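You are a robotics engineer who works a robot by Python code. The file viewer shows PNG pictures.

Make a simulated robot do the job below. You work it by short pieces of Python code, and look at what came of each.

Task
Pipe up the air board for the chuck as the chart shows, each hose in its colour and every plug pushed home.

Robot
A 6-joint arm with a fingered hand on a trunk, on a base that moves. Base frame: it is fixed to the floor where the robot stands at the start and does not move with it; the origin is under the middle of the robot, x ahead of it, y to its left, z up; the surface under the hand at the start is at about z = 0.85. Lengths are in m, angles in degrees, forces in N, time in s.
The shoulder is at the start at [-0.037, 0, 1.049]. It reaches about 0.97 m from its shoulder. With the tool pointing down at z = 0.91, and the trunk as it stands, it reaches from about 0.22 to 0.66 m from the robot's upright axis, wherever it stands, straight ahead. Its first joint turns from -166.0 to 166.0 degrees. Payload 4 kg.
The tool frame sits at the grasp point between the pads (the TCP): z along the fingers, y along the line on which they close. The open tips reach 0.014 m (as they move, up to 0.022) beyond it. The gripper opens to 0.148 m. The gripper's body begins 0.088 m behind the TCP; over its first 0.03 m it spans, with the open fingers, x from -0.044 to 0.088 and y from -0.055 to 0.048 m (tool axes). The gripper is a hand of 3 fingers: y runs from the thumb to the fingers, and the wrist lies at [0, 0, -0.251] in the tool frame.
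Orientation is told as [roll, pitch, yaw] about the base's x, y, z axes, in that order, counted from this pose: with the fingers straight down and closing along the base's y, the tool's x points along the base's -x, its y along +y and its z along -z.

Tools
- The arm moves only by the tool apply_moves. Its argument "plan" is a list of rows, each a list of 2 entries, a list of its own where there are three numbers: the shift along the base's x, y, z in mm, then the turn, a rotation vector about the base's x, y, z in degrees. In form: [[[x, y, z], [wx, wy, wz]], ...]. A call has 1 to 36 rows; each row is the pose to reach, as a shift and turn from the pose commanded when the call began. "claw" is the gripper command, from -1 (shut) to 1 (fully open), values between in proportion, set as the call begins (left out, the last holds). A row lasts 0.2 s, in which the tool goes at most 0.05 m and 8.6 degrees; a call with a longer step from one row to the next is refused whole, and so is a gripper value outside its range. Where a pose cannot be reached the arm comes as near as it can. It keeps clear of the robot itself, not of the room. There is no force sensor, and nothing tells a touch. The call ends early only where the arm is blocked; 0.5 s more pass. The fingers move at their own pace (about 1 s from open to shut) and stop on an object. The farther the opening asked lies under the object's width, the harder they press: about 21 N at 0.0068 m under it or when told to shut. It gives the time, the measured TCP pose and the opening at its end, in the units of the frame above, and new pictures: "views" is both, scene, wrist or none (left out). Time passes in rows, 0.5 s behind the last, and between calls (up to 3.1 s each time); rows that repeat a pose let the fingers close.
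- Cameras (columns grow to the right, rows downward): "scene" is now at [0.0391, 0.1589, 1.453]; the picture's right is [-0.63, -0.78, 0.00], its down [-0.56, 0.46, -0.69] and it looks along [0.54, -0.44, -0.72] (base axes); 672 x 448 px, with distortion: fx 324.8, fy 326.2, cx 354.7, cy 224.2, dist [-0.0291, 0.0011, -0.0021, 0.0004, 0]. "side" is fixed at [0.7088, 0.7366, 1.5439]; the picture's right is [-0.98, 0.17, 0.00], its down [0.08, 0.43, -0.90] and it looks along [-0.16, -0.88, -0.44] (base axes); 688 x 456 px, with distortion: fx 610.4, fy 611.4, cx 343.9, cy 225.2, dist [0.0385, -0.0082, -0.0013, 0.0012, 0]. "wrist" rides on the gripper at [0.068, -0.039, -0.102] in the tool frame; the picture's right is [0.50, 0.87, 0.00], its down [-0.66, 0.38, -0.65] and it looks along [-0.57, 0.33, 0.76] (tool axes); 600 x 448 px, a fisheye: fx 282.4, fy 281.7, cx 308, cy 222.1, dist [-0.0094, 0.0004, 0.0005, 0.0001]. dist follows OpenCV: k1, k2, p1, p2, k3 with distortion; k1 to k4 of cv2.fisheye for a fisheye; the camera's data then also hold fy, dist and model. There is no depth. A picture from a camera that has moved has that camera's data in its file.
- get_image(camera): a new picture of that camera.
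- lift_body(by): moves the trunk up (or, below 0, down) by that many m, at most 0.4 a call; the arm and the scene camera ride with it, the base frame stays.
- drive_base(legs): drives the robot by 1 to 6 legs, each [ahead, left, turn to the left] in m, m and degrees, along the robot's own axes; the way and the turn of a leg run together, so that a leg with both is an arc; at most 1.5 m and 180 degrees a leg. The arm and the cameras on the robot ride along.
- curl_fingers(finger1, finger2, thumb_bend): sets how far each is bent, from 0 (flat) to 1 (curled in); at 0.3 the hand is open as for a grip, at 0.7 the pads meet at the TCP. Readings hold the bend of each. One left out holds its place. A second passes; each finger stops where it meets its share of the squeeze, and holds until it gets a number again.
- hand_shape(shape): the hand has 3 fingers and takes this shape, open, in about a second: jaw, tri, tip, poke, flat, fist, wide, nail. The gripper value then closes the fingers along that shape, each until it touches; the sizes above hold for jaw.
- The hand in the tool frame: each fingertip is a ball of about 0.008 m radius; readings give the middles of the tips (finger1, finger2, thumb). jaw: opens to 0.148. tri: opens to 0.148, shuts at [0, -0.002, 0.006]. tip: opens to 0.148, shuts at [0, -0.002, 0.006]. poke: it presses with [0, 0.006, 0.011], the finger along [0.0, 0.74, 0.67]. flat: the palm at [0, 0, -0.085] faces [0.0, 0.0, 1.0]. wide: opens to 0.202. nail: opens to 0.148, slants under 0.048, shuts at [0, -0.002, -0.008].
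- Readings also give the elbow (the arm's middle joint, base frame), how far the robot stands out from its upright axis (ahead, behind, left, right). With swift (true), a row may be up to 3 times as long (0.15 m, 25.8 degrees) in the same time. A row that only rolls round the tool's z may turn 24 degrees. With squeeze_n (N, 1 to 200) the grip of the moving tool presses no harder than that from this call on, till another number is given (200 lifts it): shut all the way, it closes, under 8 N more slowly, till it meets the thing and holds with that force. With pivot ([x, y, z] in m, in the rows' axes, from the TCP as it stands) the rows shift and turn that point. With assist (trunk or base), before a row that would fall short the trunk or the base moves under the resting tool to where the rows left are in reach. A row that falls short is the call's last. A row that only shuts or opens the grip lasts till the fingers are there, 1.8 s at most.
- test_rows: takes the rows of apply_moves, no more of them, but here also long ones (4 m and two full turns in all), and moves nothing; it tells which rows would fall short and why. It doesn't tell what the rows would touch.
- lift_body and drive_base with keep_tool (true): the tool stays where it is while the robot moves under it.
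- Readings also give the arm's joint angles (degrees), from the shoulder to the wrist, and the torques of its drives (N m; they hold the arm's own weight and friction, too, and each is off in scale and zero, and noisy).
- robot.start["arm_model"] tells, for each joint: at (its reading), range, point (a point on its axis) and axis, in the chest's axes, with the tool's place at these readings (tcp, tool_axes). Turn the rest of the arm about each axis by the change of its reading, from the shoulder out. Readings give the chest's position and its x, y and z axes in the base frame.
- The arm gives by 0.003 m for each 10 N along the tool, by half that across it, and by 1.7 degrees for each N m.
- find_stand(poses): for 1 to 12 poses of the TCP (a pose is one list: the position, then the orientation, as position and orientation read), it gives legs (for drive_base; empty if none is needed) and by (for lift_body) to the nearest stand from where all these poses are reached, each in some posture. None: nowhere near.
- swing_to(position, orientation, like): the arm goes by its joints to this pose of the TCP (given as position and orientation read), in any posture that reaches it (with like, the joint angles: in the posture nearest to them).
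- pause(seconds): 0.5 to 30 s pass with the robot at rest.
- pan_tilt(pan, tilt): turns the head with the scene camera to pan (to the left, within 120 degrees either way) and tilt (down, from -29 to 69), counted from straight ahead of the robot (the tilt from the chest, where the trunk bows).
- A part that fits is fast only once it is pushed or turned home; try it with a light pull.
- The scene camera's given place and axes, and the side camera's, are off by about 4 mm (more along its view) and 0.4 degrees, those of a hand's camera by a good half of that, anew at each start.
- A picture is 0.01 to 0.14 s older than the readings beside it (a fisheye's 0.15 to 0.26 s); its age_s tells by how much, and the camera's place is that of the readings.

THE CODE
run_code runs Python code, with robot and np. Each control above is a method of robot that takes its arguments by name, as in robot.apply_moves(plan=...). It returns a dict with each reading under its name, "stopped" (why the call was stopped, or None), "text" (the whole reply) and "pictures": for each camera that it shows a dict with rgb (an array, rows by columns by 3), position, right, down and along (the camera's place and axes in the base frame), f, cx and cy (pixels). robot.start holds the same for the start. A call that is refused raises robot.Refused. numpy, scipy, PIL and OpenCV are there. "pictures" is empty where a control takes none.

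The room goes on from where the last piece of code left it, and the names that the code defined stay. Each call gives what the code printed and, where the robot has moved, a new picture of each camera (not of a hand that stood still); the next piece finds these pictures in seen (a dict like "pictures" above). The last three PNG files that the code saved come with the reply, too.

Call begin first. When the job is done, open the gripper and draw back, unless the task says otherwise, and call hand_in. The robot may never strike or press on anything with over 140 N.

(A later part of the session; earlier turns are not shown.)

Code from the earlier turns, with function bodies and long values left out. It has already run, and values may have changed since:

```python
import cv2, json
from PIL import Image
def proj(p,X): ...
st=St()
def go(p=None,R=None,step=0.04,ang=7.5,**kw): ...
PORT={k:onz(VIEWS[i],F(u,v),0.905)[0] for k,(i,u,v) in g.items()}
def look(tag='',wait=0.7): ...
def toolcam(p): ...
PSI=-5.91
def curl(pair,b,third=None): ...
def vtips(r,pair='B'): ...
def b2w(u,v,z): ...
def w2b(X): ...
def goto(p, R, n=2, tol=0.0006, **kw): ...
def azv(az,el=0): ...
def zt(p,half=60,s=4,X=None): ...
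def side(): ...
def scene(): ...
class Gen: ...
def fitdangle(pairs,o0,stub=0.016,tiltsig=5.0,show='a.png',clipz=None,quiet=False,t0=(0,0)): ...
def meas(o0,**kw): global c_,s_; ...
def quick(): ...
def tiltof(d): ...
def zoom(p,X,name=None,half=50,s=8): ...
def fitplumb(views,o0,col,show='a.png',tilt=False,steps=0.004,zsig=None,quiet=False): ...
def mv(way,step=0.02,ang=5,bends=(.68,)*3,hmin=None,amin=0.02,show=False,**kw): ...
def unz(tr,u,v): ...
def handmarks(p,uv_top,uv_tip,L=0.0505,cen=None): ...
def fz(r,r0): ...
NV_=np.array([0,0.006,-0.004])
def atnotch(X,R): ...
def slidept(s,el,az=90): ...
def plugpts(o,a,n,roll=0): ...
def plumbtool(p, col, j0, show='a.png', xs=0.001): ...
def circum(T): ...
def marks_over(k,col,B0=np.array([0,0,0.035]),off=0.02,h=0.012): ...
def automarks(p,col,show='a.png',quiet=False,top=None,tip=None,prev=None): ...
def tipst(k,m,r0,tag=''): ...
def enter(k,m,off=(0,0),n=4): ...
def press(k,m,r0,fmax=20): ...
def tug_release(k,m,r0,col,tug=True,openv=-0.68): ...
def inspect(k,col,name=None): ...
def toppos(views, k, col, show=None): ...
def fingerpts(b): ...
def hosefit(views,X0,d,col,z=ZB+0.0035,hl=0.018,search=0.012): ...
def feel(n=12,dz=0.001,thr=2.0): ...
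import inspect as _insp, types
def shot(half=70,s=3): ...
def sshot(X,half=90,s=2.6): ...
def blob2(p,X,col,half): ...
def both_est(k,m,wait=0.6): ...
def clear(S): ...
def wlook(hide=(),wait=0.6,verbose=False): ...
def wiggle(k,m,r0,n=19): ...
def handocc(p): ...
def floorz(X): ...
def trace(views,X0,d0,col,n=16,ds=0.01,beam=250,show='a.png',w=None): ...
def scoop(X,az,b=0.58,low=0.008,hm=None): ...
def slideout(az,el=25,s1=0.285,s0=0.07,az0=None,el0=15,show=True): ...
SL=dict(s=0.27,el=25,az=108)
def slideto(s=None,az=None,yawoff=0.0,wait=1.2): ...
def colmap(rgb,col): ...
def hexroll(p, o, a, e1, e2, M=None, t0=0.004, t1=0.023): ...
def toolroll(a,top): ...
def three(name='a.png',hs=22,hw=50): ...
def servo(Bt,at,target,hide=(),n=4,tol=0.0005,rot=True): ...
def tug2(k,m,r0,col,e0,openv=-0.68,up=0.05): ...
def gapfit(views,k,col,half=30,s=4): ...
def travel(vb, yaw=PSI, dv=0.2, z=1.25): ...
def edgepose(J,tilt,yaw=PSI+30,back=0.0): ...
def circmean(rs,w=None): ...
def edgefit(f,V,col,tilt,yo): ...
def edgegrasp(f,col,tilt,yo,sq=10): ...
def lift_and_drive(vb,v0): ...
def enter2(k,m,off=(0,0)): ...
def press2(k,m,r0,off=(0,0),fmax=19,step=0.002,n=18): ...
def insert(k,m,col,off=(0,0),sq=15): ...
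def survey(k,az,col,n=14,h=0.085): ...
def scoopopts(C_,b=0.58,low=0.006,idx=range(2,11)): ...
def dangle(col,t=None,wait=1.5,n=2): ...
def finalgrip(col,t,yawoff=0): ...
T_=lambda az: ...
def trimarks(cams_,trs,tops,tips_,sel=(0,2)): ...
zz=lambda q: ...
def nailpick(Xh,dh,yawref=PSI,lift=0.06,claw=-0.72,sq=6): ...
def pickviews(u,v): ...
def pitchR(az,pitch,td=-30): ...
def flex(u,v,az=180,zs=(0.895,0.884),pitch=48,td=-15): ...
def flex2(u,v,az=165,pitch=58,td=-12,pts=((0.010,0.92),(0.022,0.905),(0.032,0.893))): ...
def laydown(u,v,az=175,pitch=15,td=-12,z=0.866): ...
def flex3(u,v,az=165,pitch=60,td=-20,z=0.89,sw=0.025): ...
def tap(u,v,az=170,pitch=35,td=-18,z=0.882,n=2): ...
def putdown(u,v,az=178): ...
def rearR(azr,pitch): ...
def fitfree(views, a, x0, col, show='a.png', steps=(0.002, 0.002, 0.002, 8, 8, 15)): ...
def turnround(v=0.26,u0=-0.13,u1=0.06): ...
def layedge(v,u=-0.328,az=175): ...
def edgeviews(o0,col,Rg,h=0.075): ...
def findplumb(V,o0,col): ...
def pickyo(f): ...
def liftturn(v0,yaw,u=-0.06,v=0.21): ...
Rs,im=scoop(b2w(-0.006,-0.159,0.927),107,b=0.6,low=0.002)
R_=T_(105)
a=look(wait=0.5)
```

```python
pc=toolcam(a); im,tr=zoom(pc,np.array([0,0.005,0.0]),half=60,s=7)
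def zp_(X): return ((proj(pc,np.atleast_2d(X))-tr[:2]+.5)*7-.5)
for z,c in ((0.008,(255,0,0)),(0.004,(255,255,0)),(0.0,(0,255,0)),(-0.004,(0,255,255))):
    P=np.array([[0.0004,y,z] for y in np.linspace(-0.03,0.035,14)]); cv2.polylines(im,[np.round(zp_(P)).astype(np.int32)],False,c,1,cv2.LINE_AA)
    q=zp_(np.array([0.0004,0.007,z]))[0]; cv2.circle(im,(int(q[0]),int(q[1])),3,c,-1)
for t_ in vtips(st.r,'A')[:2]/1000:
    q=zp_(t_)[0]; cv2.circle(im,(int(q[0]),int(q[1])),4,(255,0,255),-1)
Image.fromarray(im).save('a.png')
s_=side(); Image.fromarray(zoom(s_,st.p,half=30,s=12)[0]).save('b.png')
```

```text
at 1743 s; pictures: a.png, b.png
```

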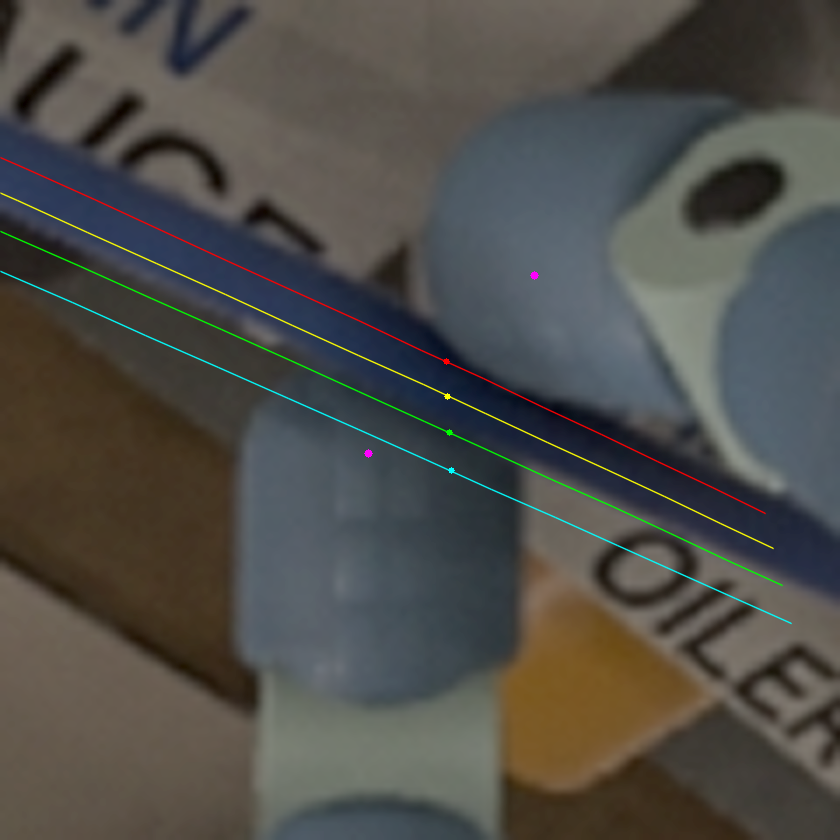

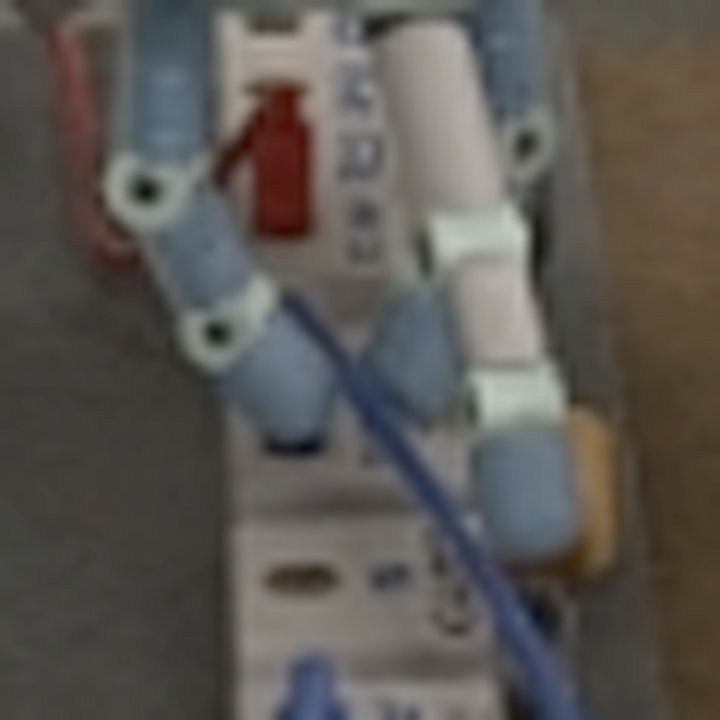

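```python
R_=T_(107); go(atnotch(b2w(-0.010,-0.143,0.936),R_),R_,step=0.006,quiet=True)
curl('A',0.6); go(st.p+[0,0,0.03],step=0.01,quiet=True)
X=b2w(-0.006,-0.159,0.9283); p_=atnotch(X,R_)
mv([(p_+[0,0,0.04],R_)],bends=(.6,.6,.3),step=0.01); goto(p_+[0,0,0.04],R_,n=1)
mv([(st.p-[0,0,0.04],st.R)],bends=(.6,.6,.3),step=0.01,show=True); a=look(wait=0.5)
def notchview(a,half=60,s=5):
    pc=toolcam(a); im,tr=zoom(pc,np.array([0,0.005,0.0]),half=half,s=s); zp_=lambda X:((proj(pc,np.atleast_2d(X))-tr[:2]+.5)*s-.5)
    for z,c in ((0.006,(255,0,0)),(-0.002,(0,255,0)),(-0.010,(0,255,255))):
        P=np.array([[0.0,y,z] for y in np.linspace(-0.02,0.03,11)]); cv2.polylines(im,[np.round(zp_(P)).astype(np.int32)],False,c,1,cv2.LINE_AA)
        q=zp_(np.array([0.0,0.006,z]))[0]; cv2.circle(im,(int(q[0]),int(q[1])),3,c,-1)
    return im
s_=side(); Image.fromarray(np.hstack([notchview(a),zoom(s_,st.p,half=25,s=12)[0]])).save('a.png'); print(w2b(st.p))
```

```text
end [  3.  34.   0. 102.   1.  39.  70.] e 0.0000 marg [161.  84.  45. 163.  74. 102.] min|J6| 39 jump 2 arm {} hand {'blocks': 5, 'plugs': 11}
[-0.0074 -0.1542  0.9241]
at 1751 s; pictures: scene, wrist, side, a.png
```

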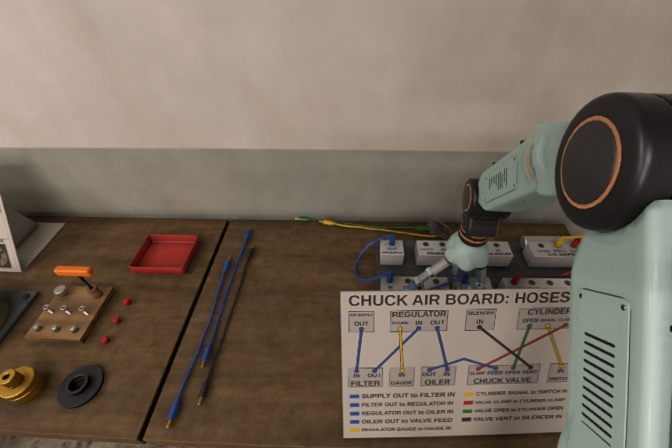

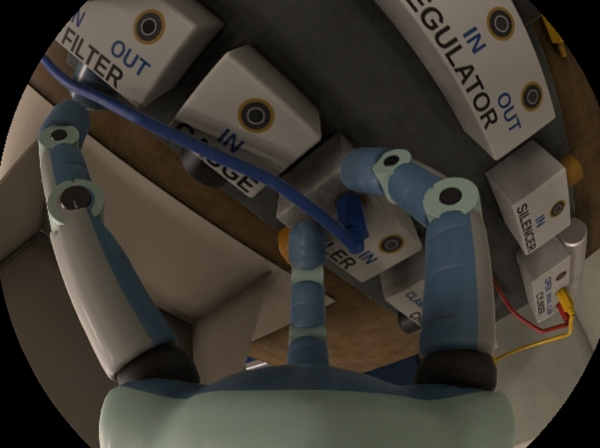

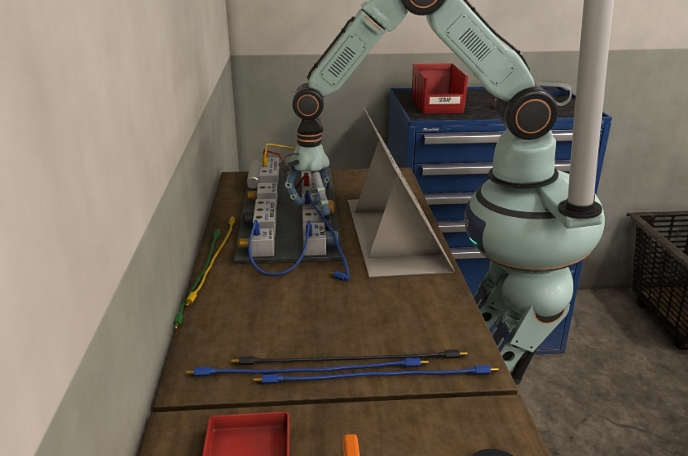

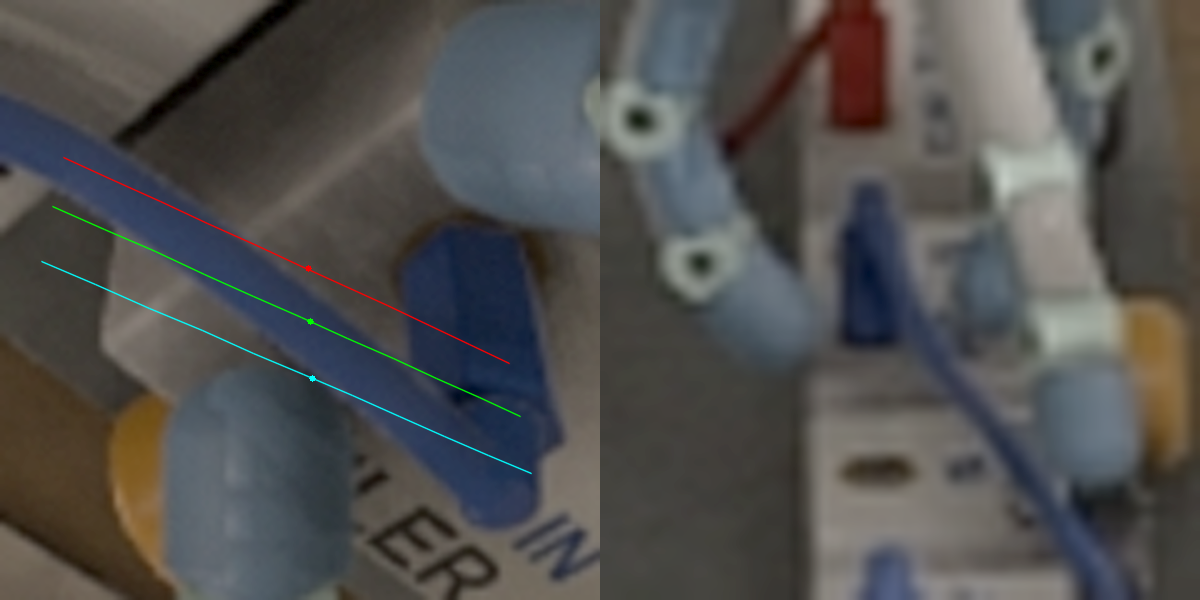

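```python
curl('A',0.71); a=look(wait=0.5); print(st.r['bend'],vtips(st.r,'A').tolist())
s_=side(); Image.fromarray(np.hstack([notchview(a),zoom(s_,st.p,half=25,s=12)[0]])).save('a.png')
```

```text
[0.7, 0.7, 0.0] [[7.7, 4.0, 5.3], [-6.9, 3.5, 5.7], [-0.5, -110.9, -14.5]]
at 1752 s; pictures: scene, wrist, side, a.png
```

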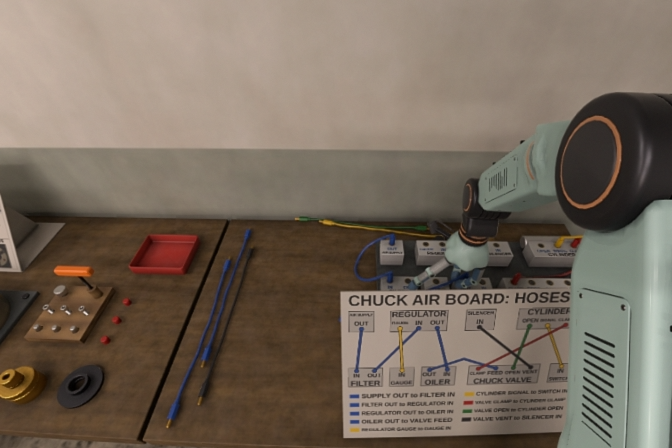

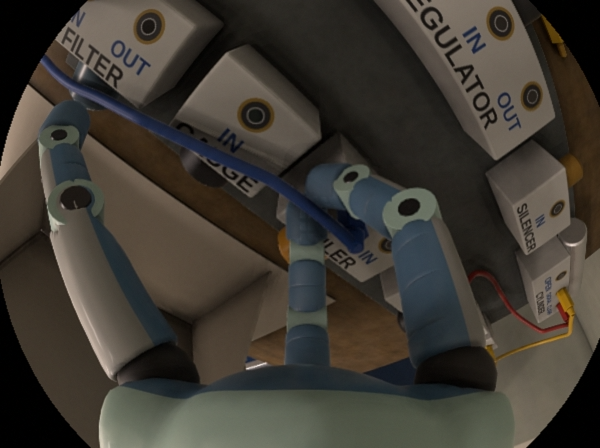

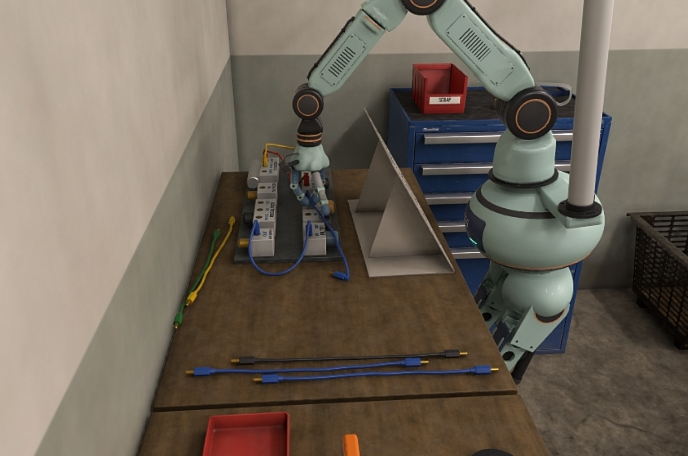

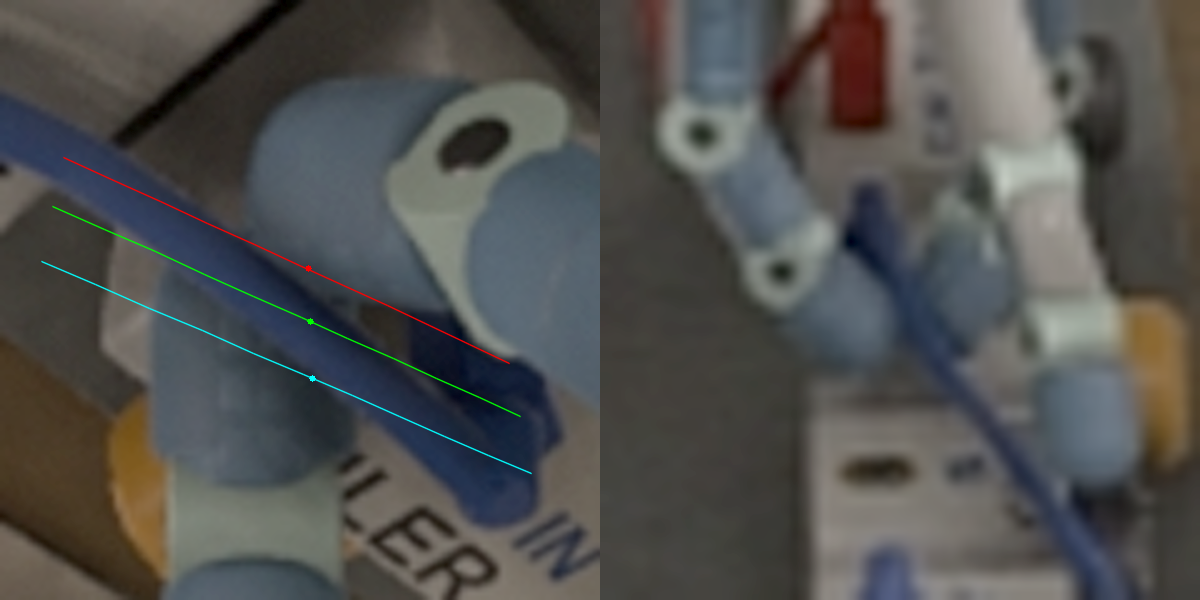

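```python
go(st.p+[0,0,0.013]+0.01*azv(107+PSI),step=0.008,quiet=True)
slideout(96,25,0.275,az0=105); SL.update(s=0.275,el=25,az=96)
a=look(wait=1.5); s_=side(); Image.fromarray(np.hstack([zt(a,80,3,X=st.p),zoom(s_,st.p,half=60,s=4)[0]])).save('a.png'); print(st.r['bend'])
```

```text
end [-22.  25.   0.  92.  -3.  58. 109.] e 0.0000 marg [142.  88.  43. 161.  57.  63.] min|J6| 41 jump 4 arm {} hand {'blocks': 26, 'plugs': 33}
[0.7, 0.7, 0.0]
at 1762 s; pictures: scene, wrist, side, a.png
```

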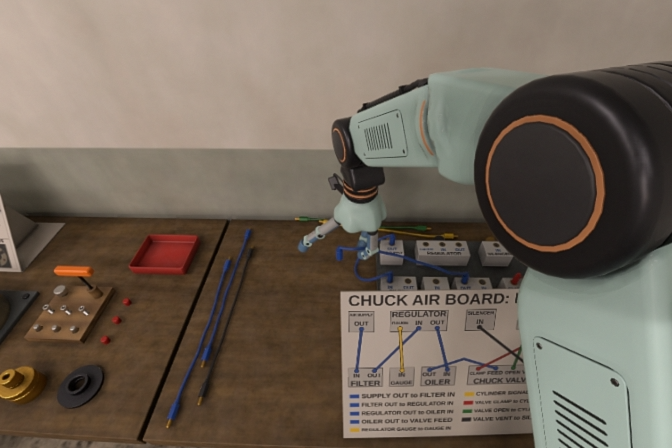

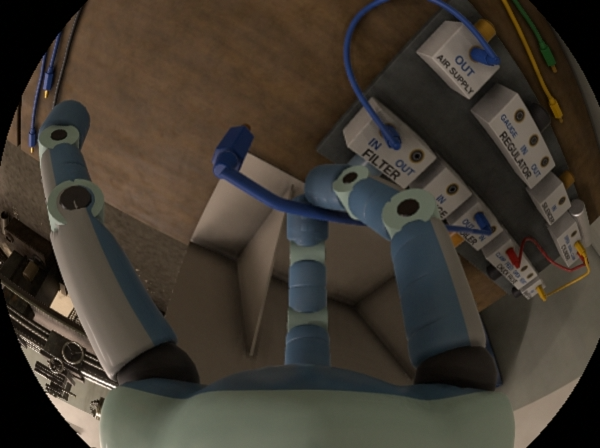

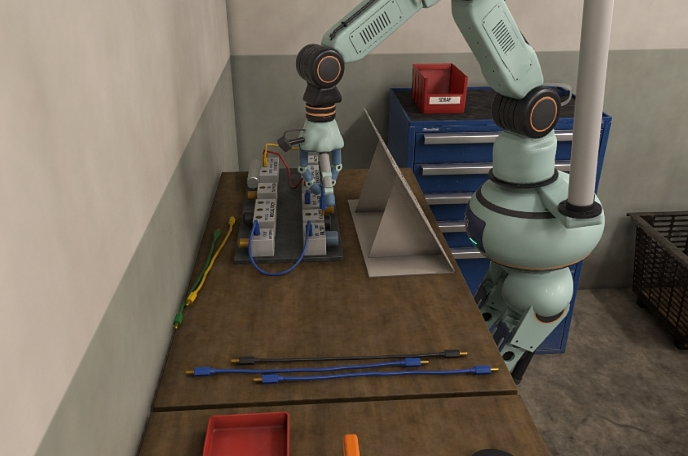

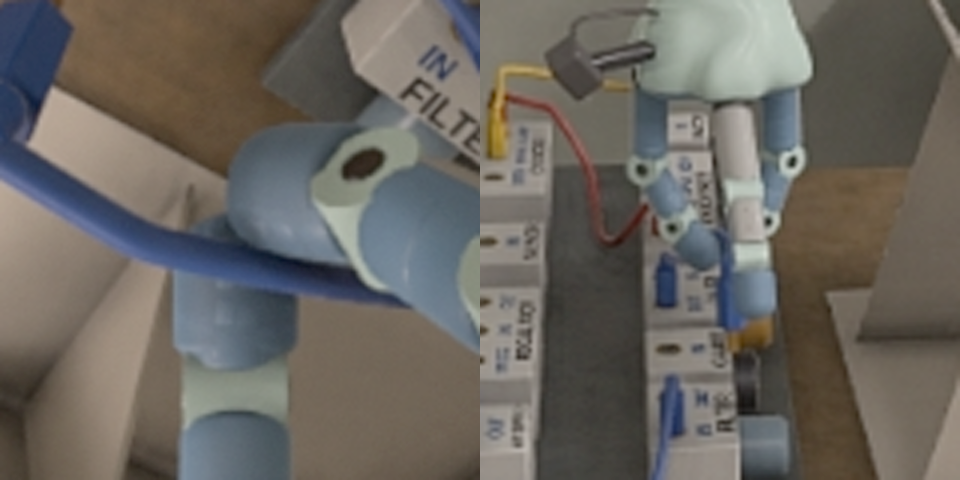

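```python
slideto(0.29,wait=0.5)
t,ro=dangle('blue',[0,-0.028,-0.014])
```

```text
top in tool [ -1.  -25.2  -5.1] roll 35 score 1116
  flats at 24 q 0.19
top in tool [ -1.  -25.2  -5.1] roll 36 score 1117
  flats at 24 q 0.19
at 1769 s; pictures: scene, wrist, side, a.png
```

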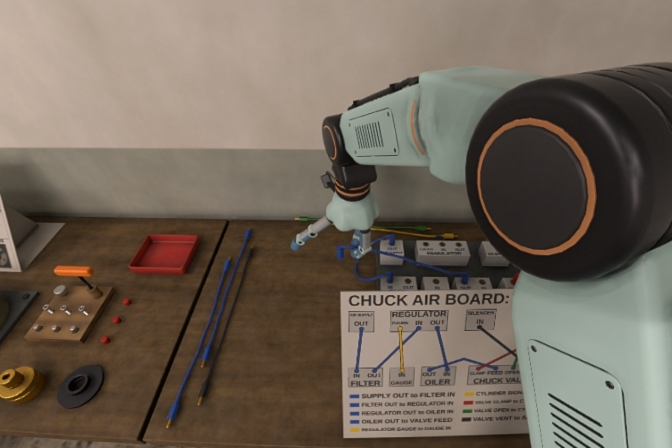

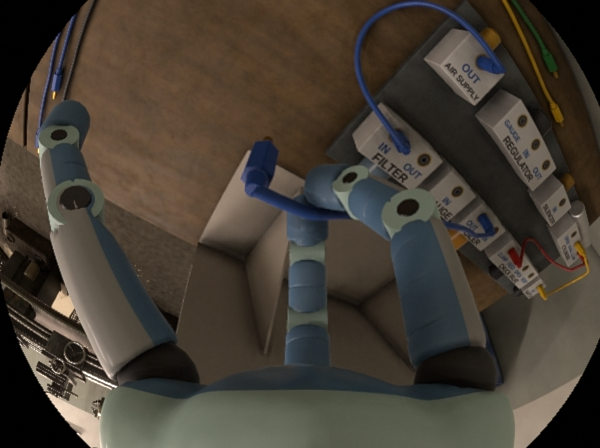

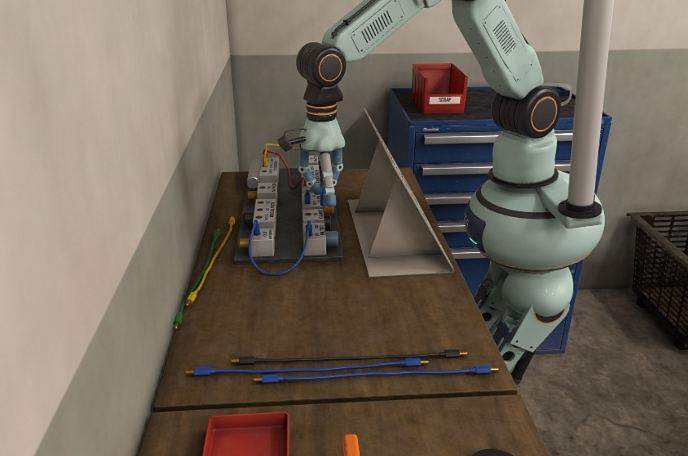

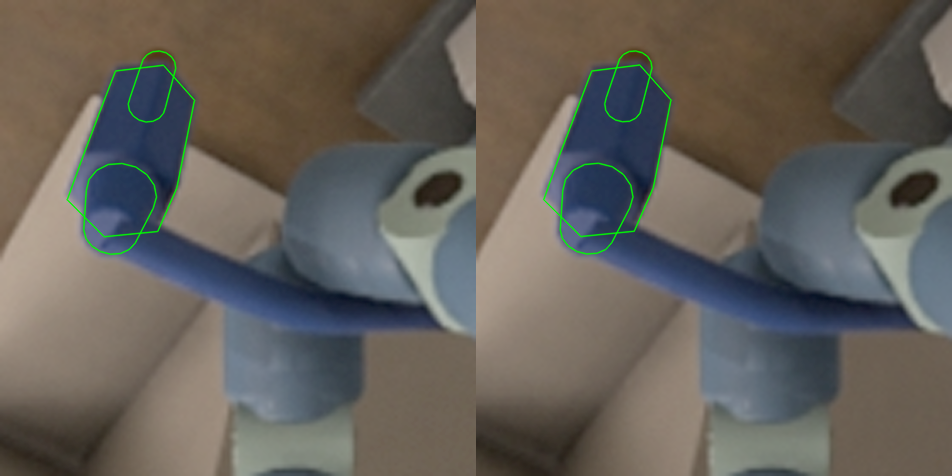

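```python
slideto(0.297,wait=0.5); t,ro=dangle('blue',[0,-0.018,-0.008],n=1)
m=finalgrip('blue',t)
print(m and (m['ok'],m['A'].round(4),m['B'].round(4),m['a'].round(3)))
```

```text
top in tool [ -0.9 -20.   -4.9] roll 40 score 1162
  flats at 26 q 0.24
top in tool [ -0.4 -10.8  -5. ] roll 57 score 1113
(0, 0.4276379102157806) {'s': np.float64(0.3053283174959071), 'el': 25, 'az': 96}
[[6.0, 5.3, 5.2], [-6.7, 4.6, 4.7], [-0.5, -17.0, 8.7]]
[[6.6, 6.9, 4.7], [-6.2, 6.0, 5.5], [0.0, -15.6, 7.8]] 0.0035
top [-0.1 -2.9 -5.6] tip [ 4.6  7.6 43.1] tilt x,y [ 5.4 12. ] res [ 0.   0.8  4.1 -1. ]
   px [300.4 209.3] [321.9 159. ] scores 0.57 0.11
(np.False_, array([-0.0001, -0.0029, -0.0056]), array([0.0046, 0.0076, 0.0431]), array([0.095, 0.21 , 0.973]))
at 1783 s; pictures: scene, wrist, side, a.png
```

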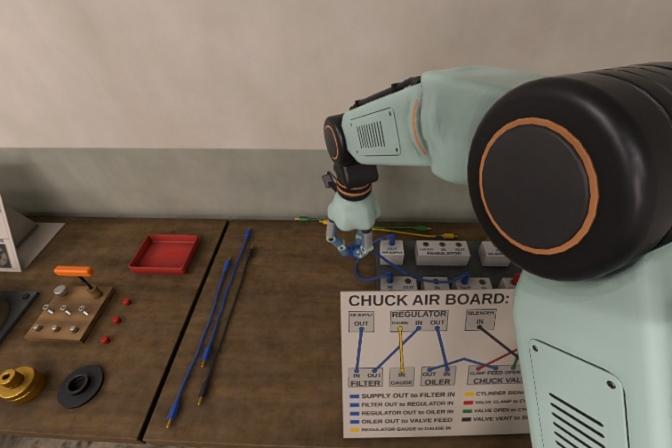

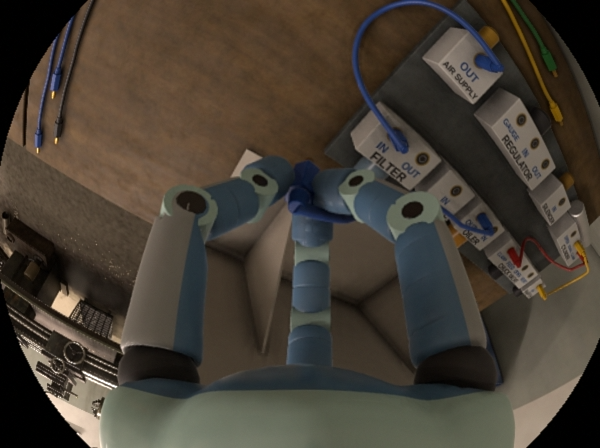

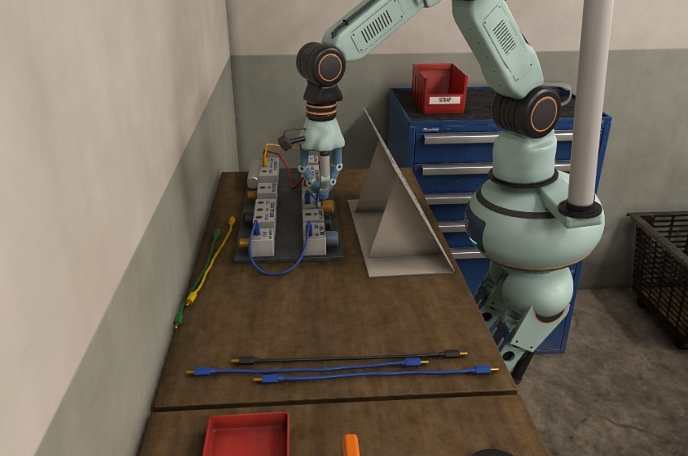

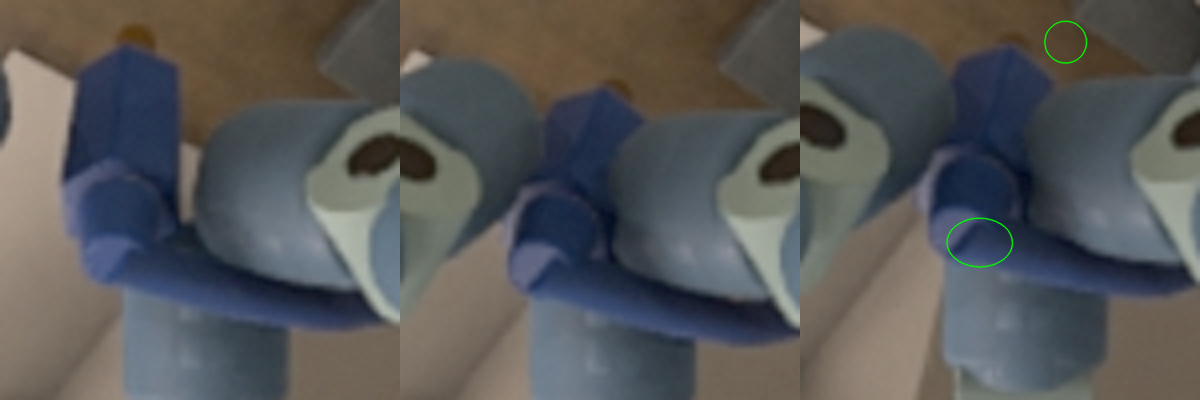

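```python
cams_,trs=three()
```

```text
at 1783 s; pictures: scene, wrist, side, a.png
```

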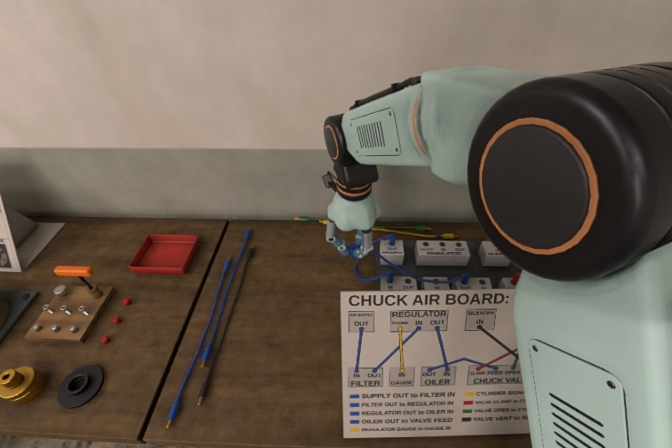

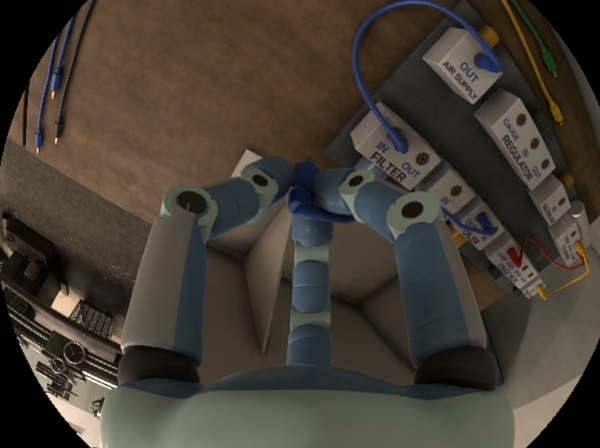

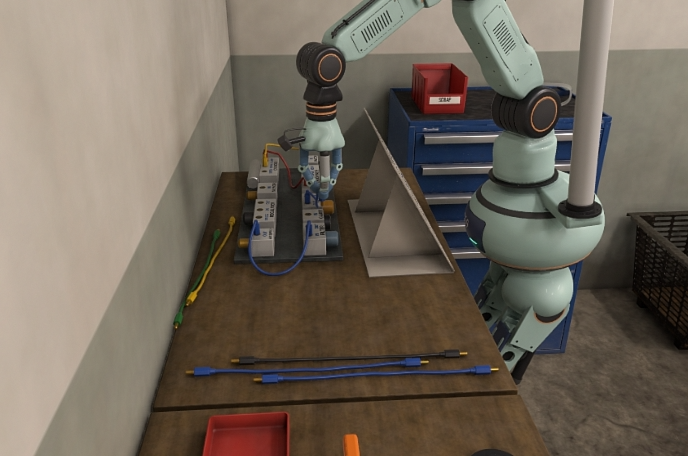

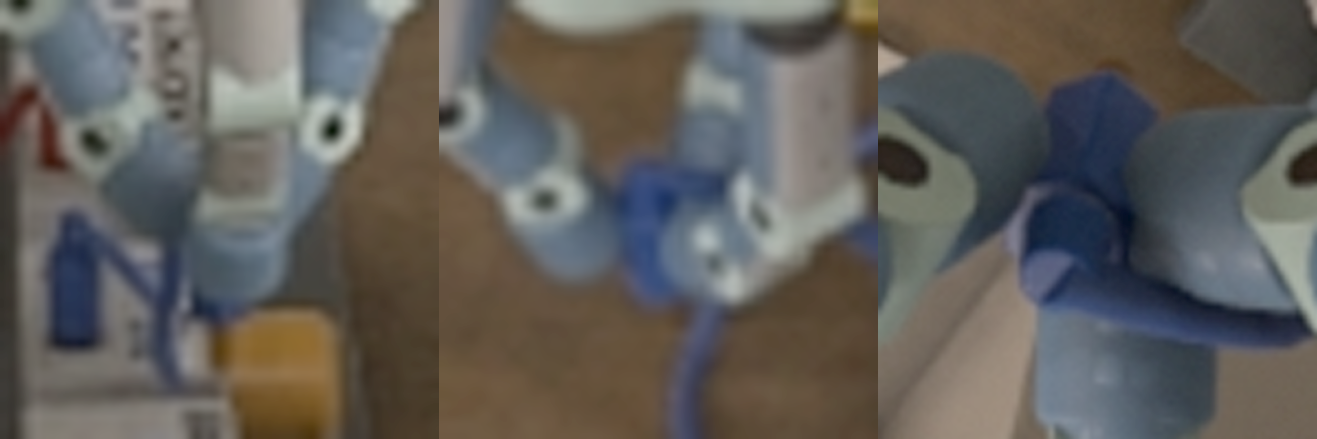

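```python
curl('A',0.71,0.55); a=look(wait=0.7); i0=zt(a,60,3.3)
slideto(0.292,wait=0.5); 
SL['el']=40; a=slideto(0.292,wait=1.0); i1=zt(a,60,3.3)
t,ro=dangle('blue',[0,-0.013,-0.010],n=1)
Image.fromarray(np.hstack([i0,i1])).save('b.png'); print(st.r['bend'],vtips(st.r,'A').tolist())
```

```text
top in tool [-1.5 -9.  -9.3] roll 60 score 763
  flats at 42 q 0.66
[0.7, 0.7, 0.55] [[6.9, 3.8, 4.6], [-5.3, 4.7, 5.2], [0.1, -36.0, 6.3]]
at 1796 s; pictures: scene, wrist, side, a.png, b.png
```

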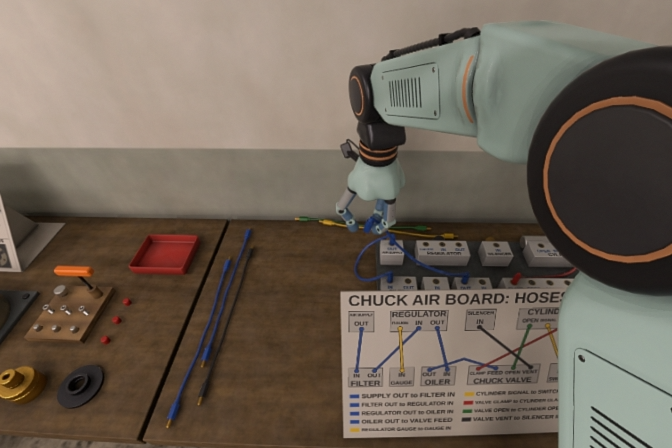

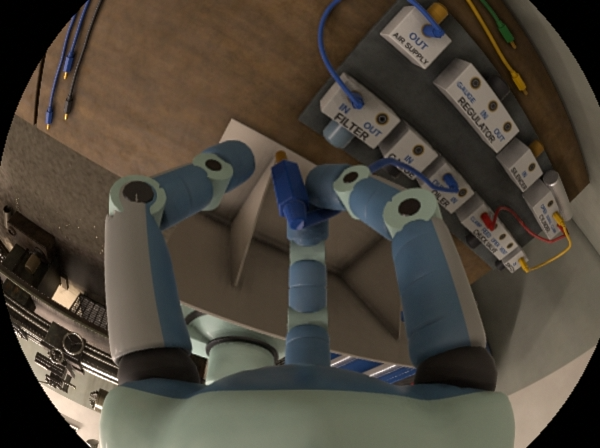

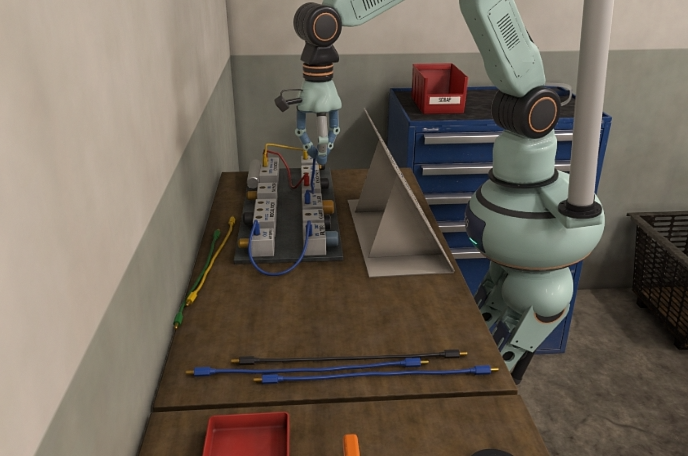

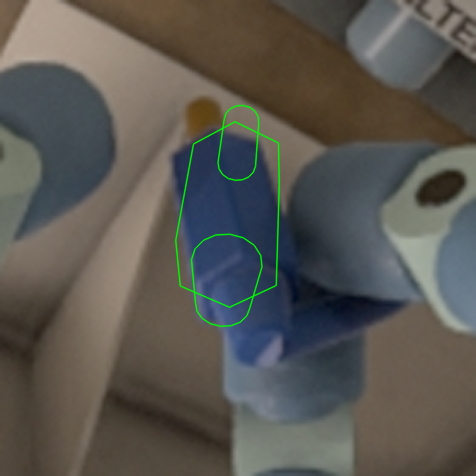

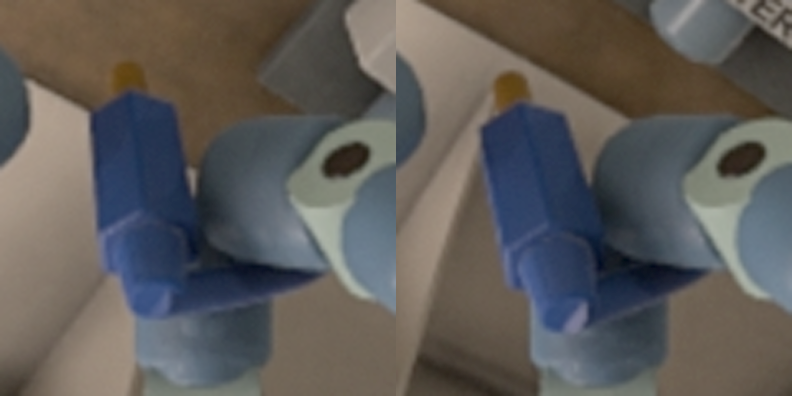

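```python
curl('A',None,0.70); a=look(wait=0.5); ims=[zt(a,50,4)]; print(vtips(st.r,'A').tolist())
go(claw=-1,squeeze_n=6,quiet=True); robot.pause(seconds=0.5); go(claw=-1,squeeze_n=10,quiet=True); a=look(wait=0.7); print(vtips(st.r,'A').tolist(),st.r['opening'])
m=automarks(a,'blue',show=None); Image.fromarray(np.hstack(ims+[m['im']])).save('b.png')
cams_,trs=three()
```

```text
[[7.7, 4.9, 7.0], [-7.1, 6.8, 6.2], [0.3, -19.1, 9.1]]
[[7.2, 6.3, 6.1], [-5.6, 6.2, 5.7], [0.2, -17.1, 7.2]] 0.005
top [  0.1  -3.1 -18.6] tip [ 0.1 -5.9 31.3] tilt x,y [-0.1 -3.3] res [-0.  -1.4 -2.3 -0.1]
   px [299.5 228.8] [297.  164.8] scores 0.72 0.72
at 1801 s; pictures: scene, wrist, side, b.png, a.png
```

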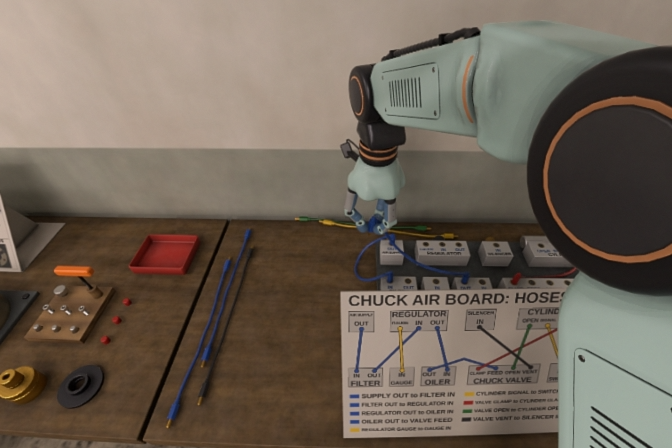

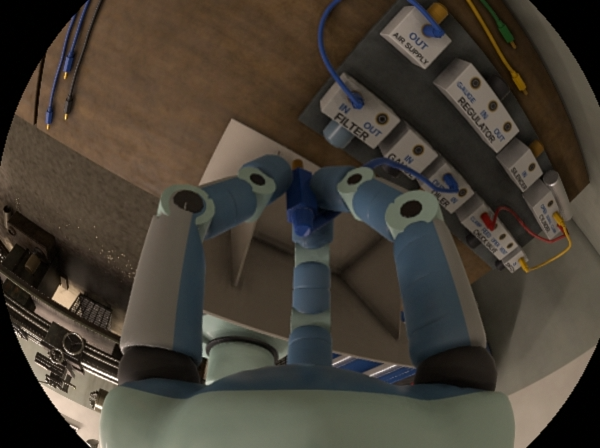

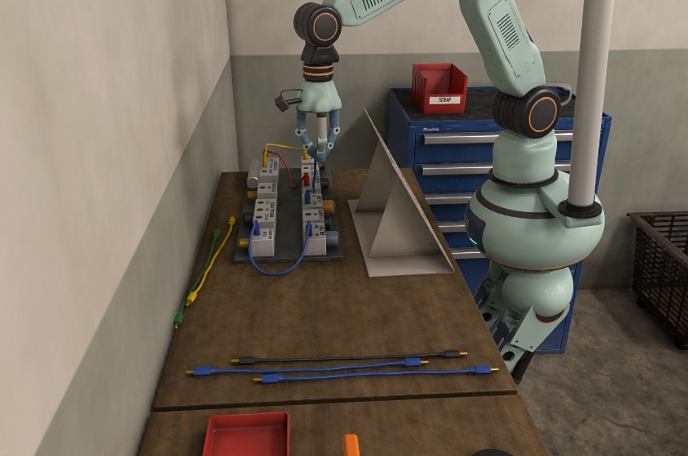

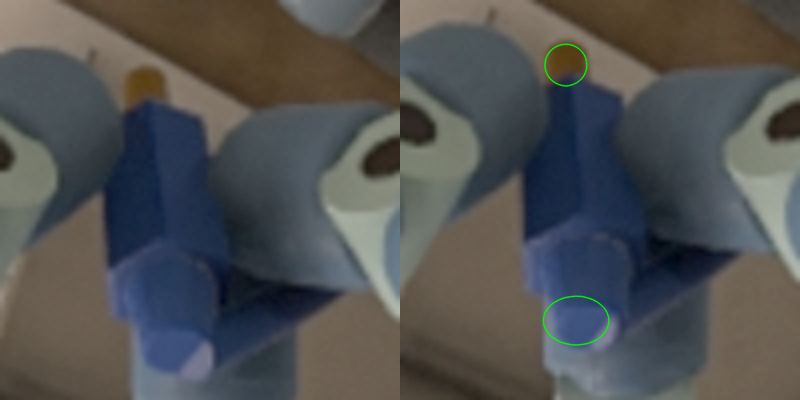

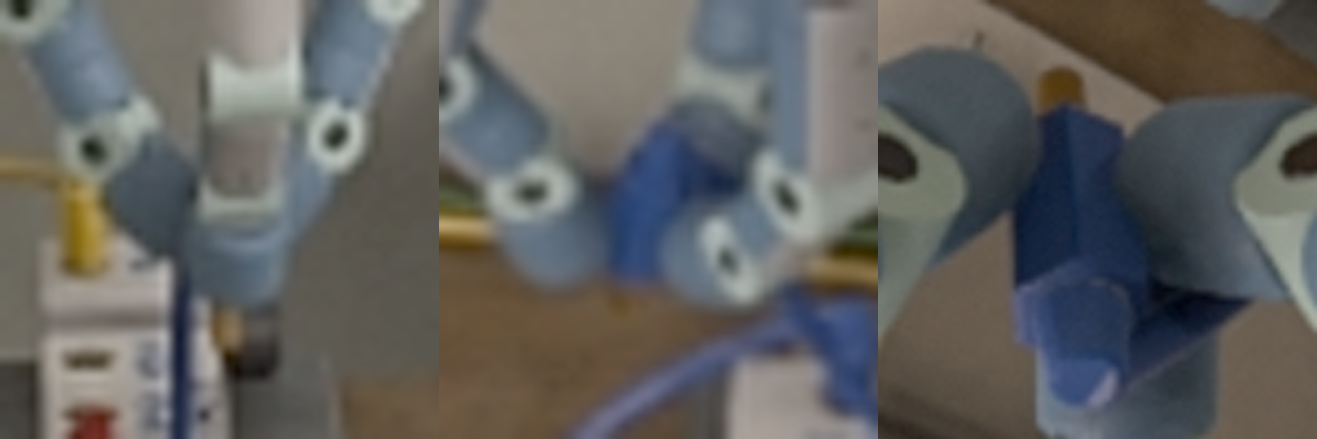

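```python
way=[(b2w(-0.01,-0.05,1.165),T_(130)),(b2w(0.0,-0.12,1.19),T_(170)),(b2w(0.0,-0.19,1.195),T_(215)),(b2w(-0.005,-0.27,1.175),T_(260)),(b2w(-0.01,-0.335,1.13),T_(295)),(b2w(-0.015,-0.345,1.06),T_(300))]
mv(way,step=0.012,ang=5,show=True); a=look(wait=1.0); print(st.r['opening'])
```

```text
end [  25.   27.    0.   89.    3.   60. -145.] e 0.0000 marg [139.  91.  58. 161.  38.  27.] min|J6| 60 jump 8 arm {} hand {}
0.0048
at 1813 s; pictures: scene, wrist, side
```

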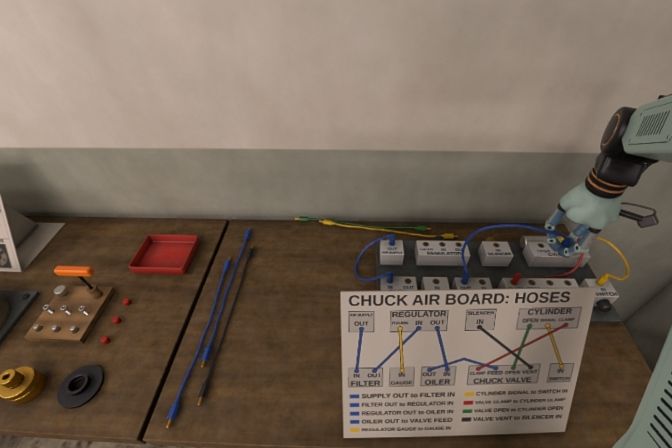

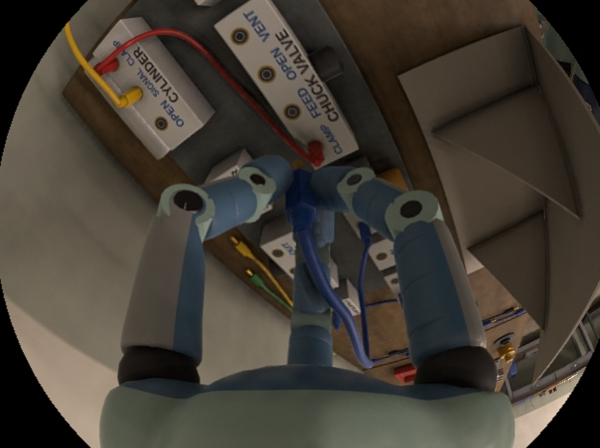

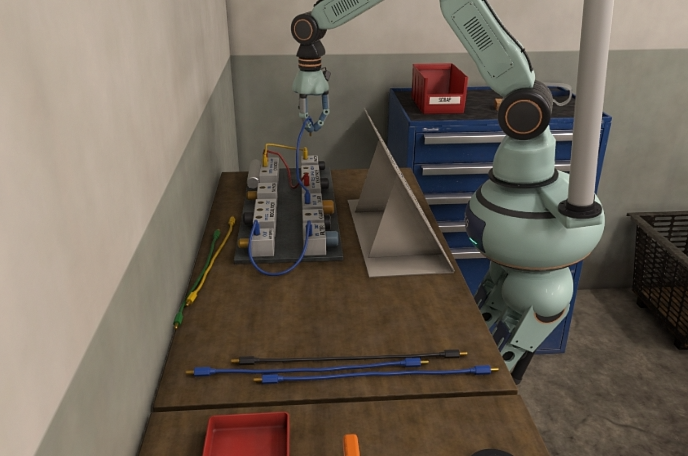

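```python
mv([(b2w(-0.02,-0.345,1.05),T_(321))],step=0.01,ang=4,show=True); a=look(wait=1.5)
s_=side(); Image.fromarray(zoom(s_,b2w(0,-0.26,1.0),half=70,s=5)[0]).save('a.png')
```

```text
end [  25.   27.    0.   90.    3.   58. -166.] e 0.0000 marg [139.  91.  57. 161.  56.   6.] min|J6| 58 jump 5 arm {} hand {}
at 1816 s; pictures: scene, wrist, side, a.png
```

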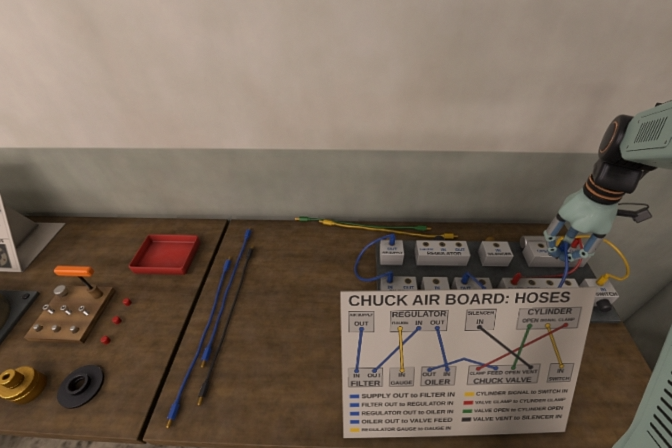

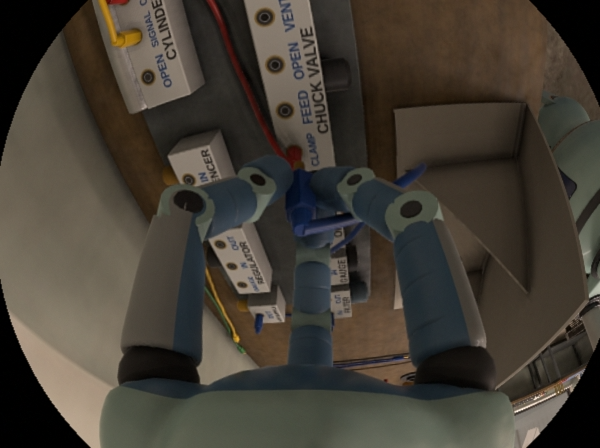

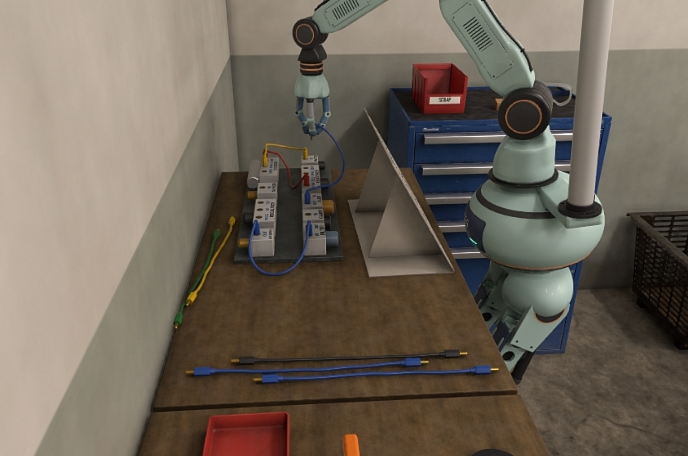

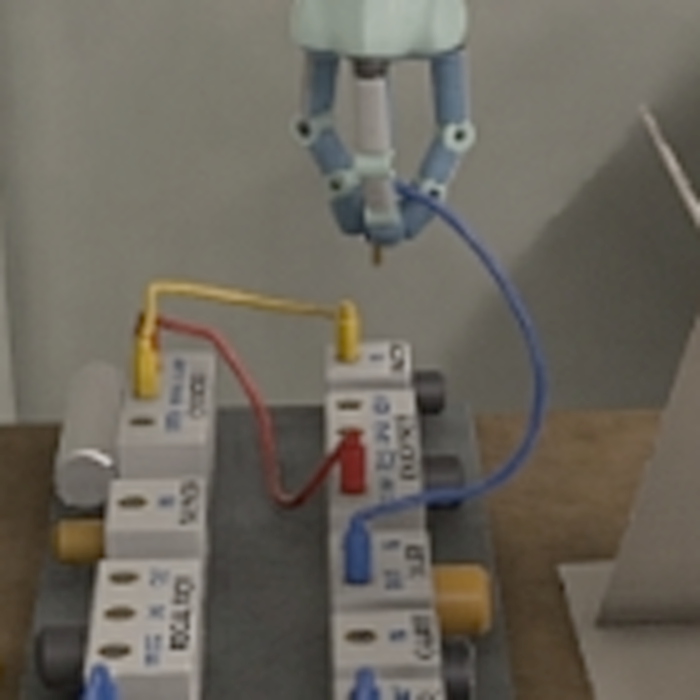

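```python
mv([(b2w(-0.018,-0.345,1.0),T_(302))],step=0.01,ang=4,show=True)
m=marks_over('VF','blue',B0=np.array([0,-0.005,0.031])); Image.fromarray(m['im']).save('b.png')
cams_,trs=three()
```

```text
end [  24.   31.    0.   93.    3.   52. -147.] e 0.0000 marg [139.  87.  54. 161.  59.  11.] min|J6| 52 jump 5 arm {} hand {}
top [  0.3  -2.9 -18.7] tip [-0.4 -4.5 31.3] tilt x,y [-0.7 -1.8] res [ 0.  -0.2 -0.3 -0. ]
   px [300.1 228.9] [298.9 166.5] scores 0.76 0.69
at 1820 s; pictures: scene, wrist, side, b.png, a.png
```

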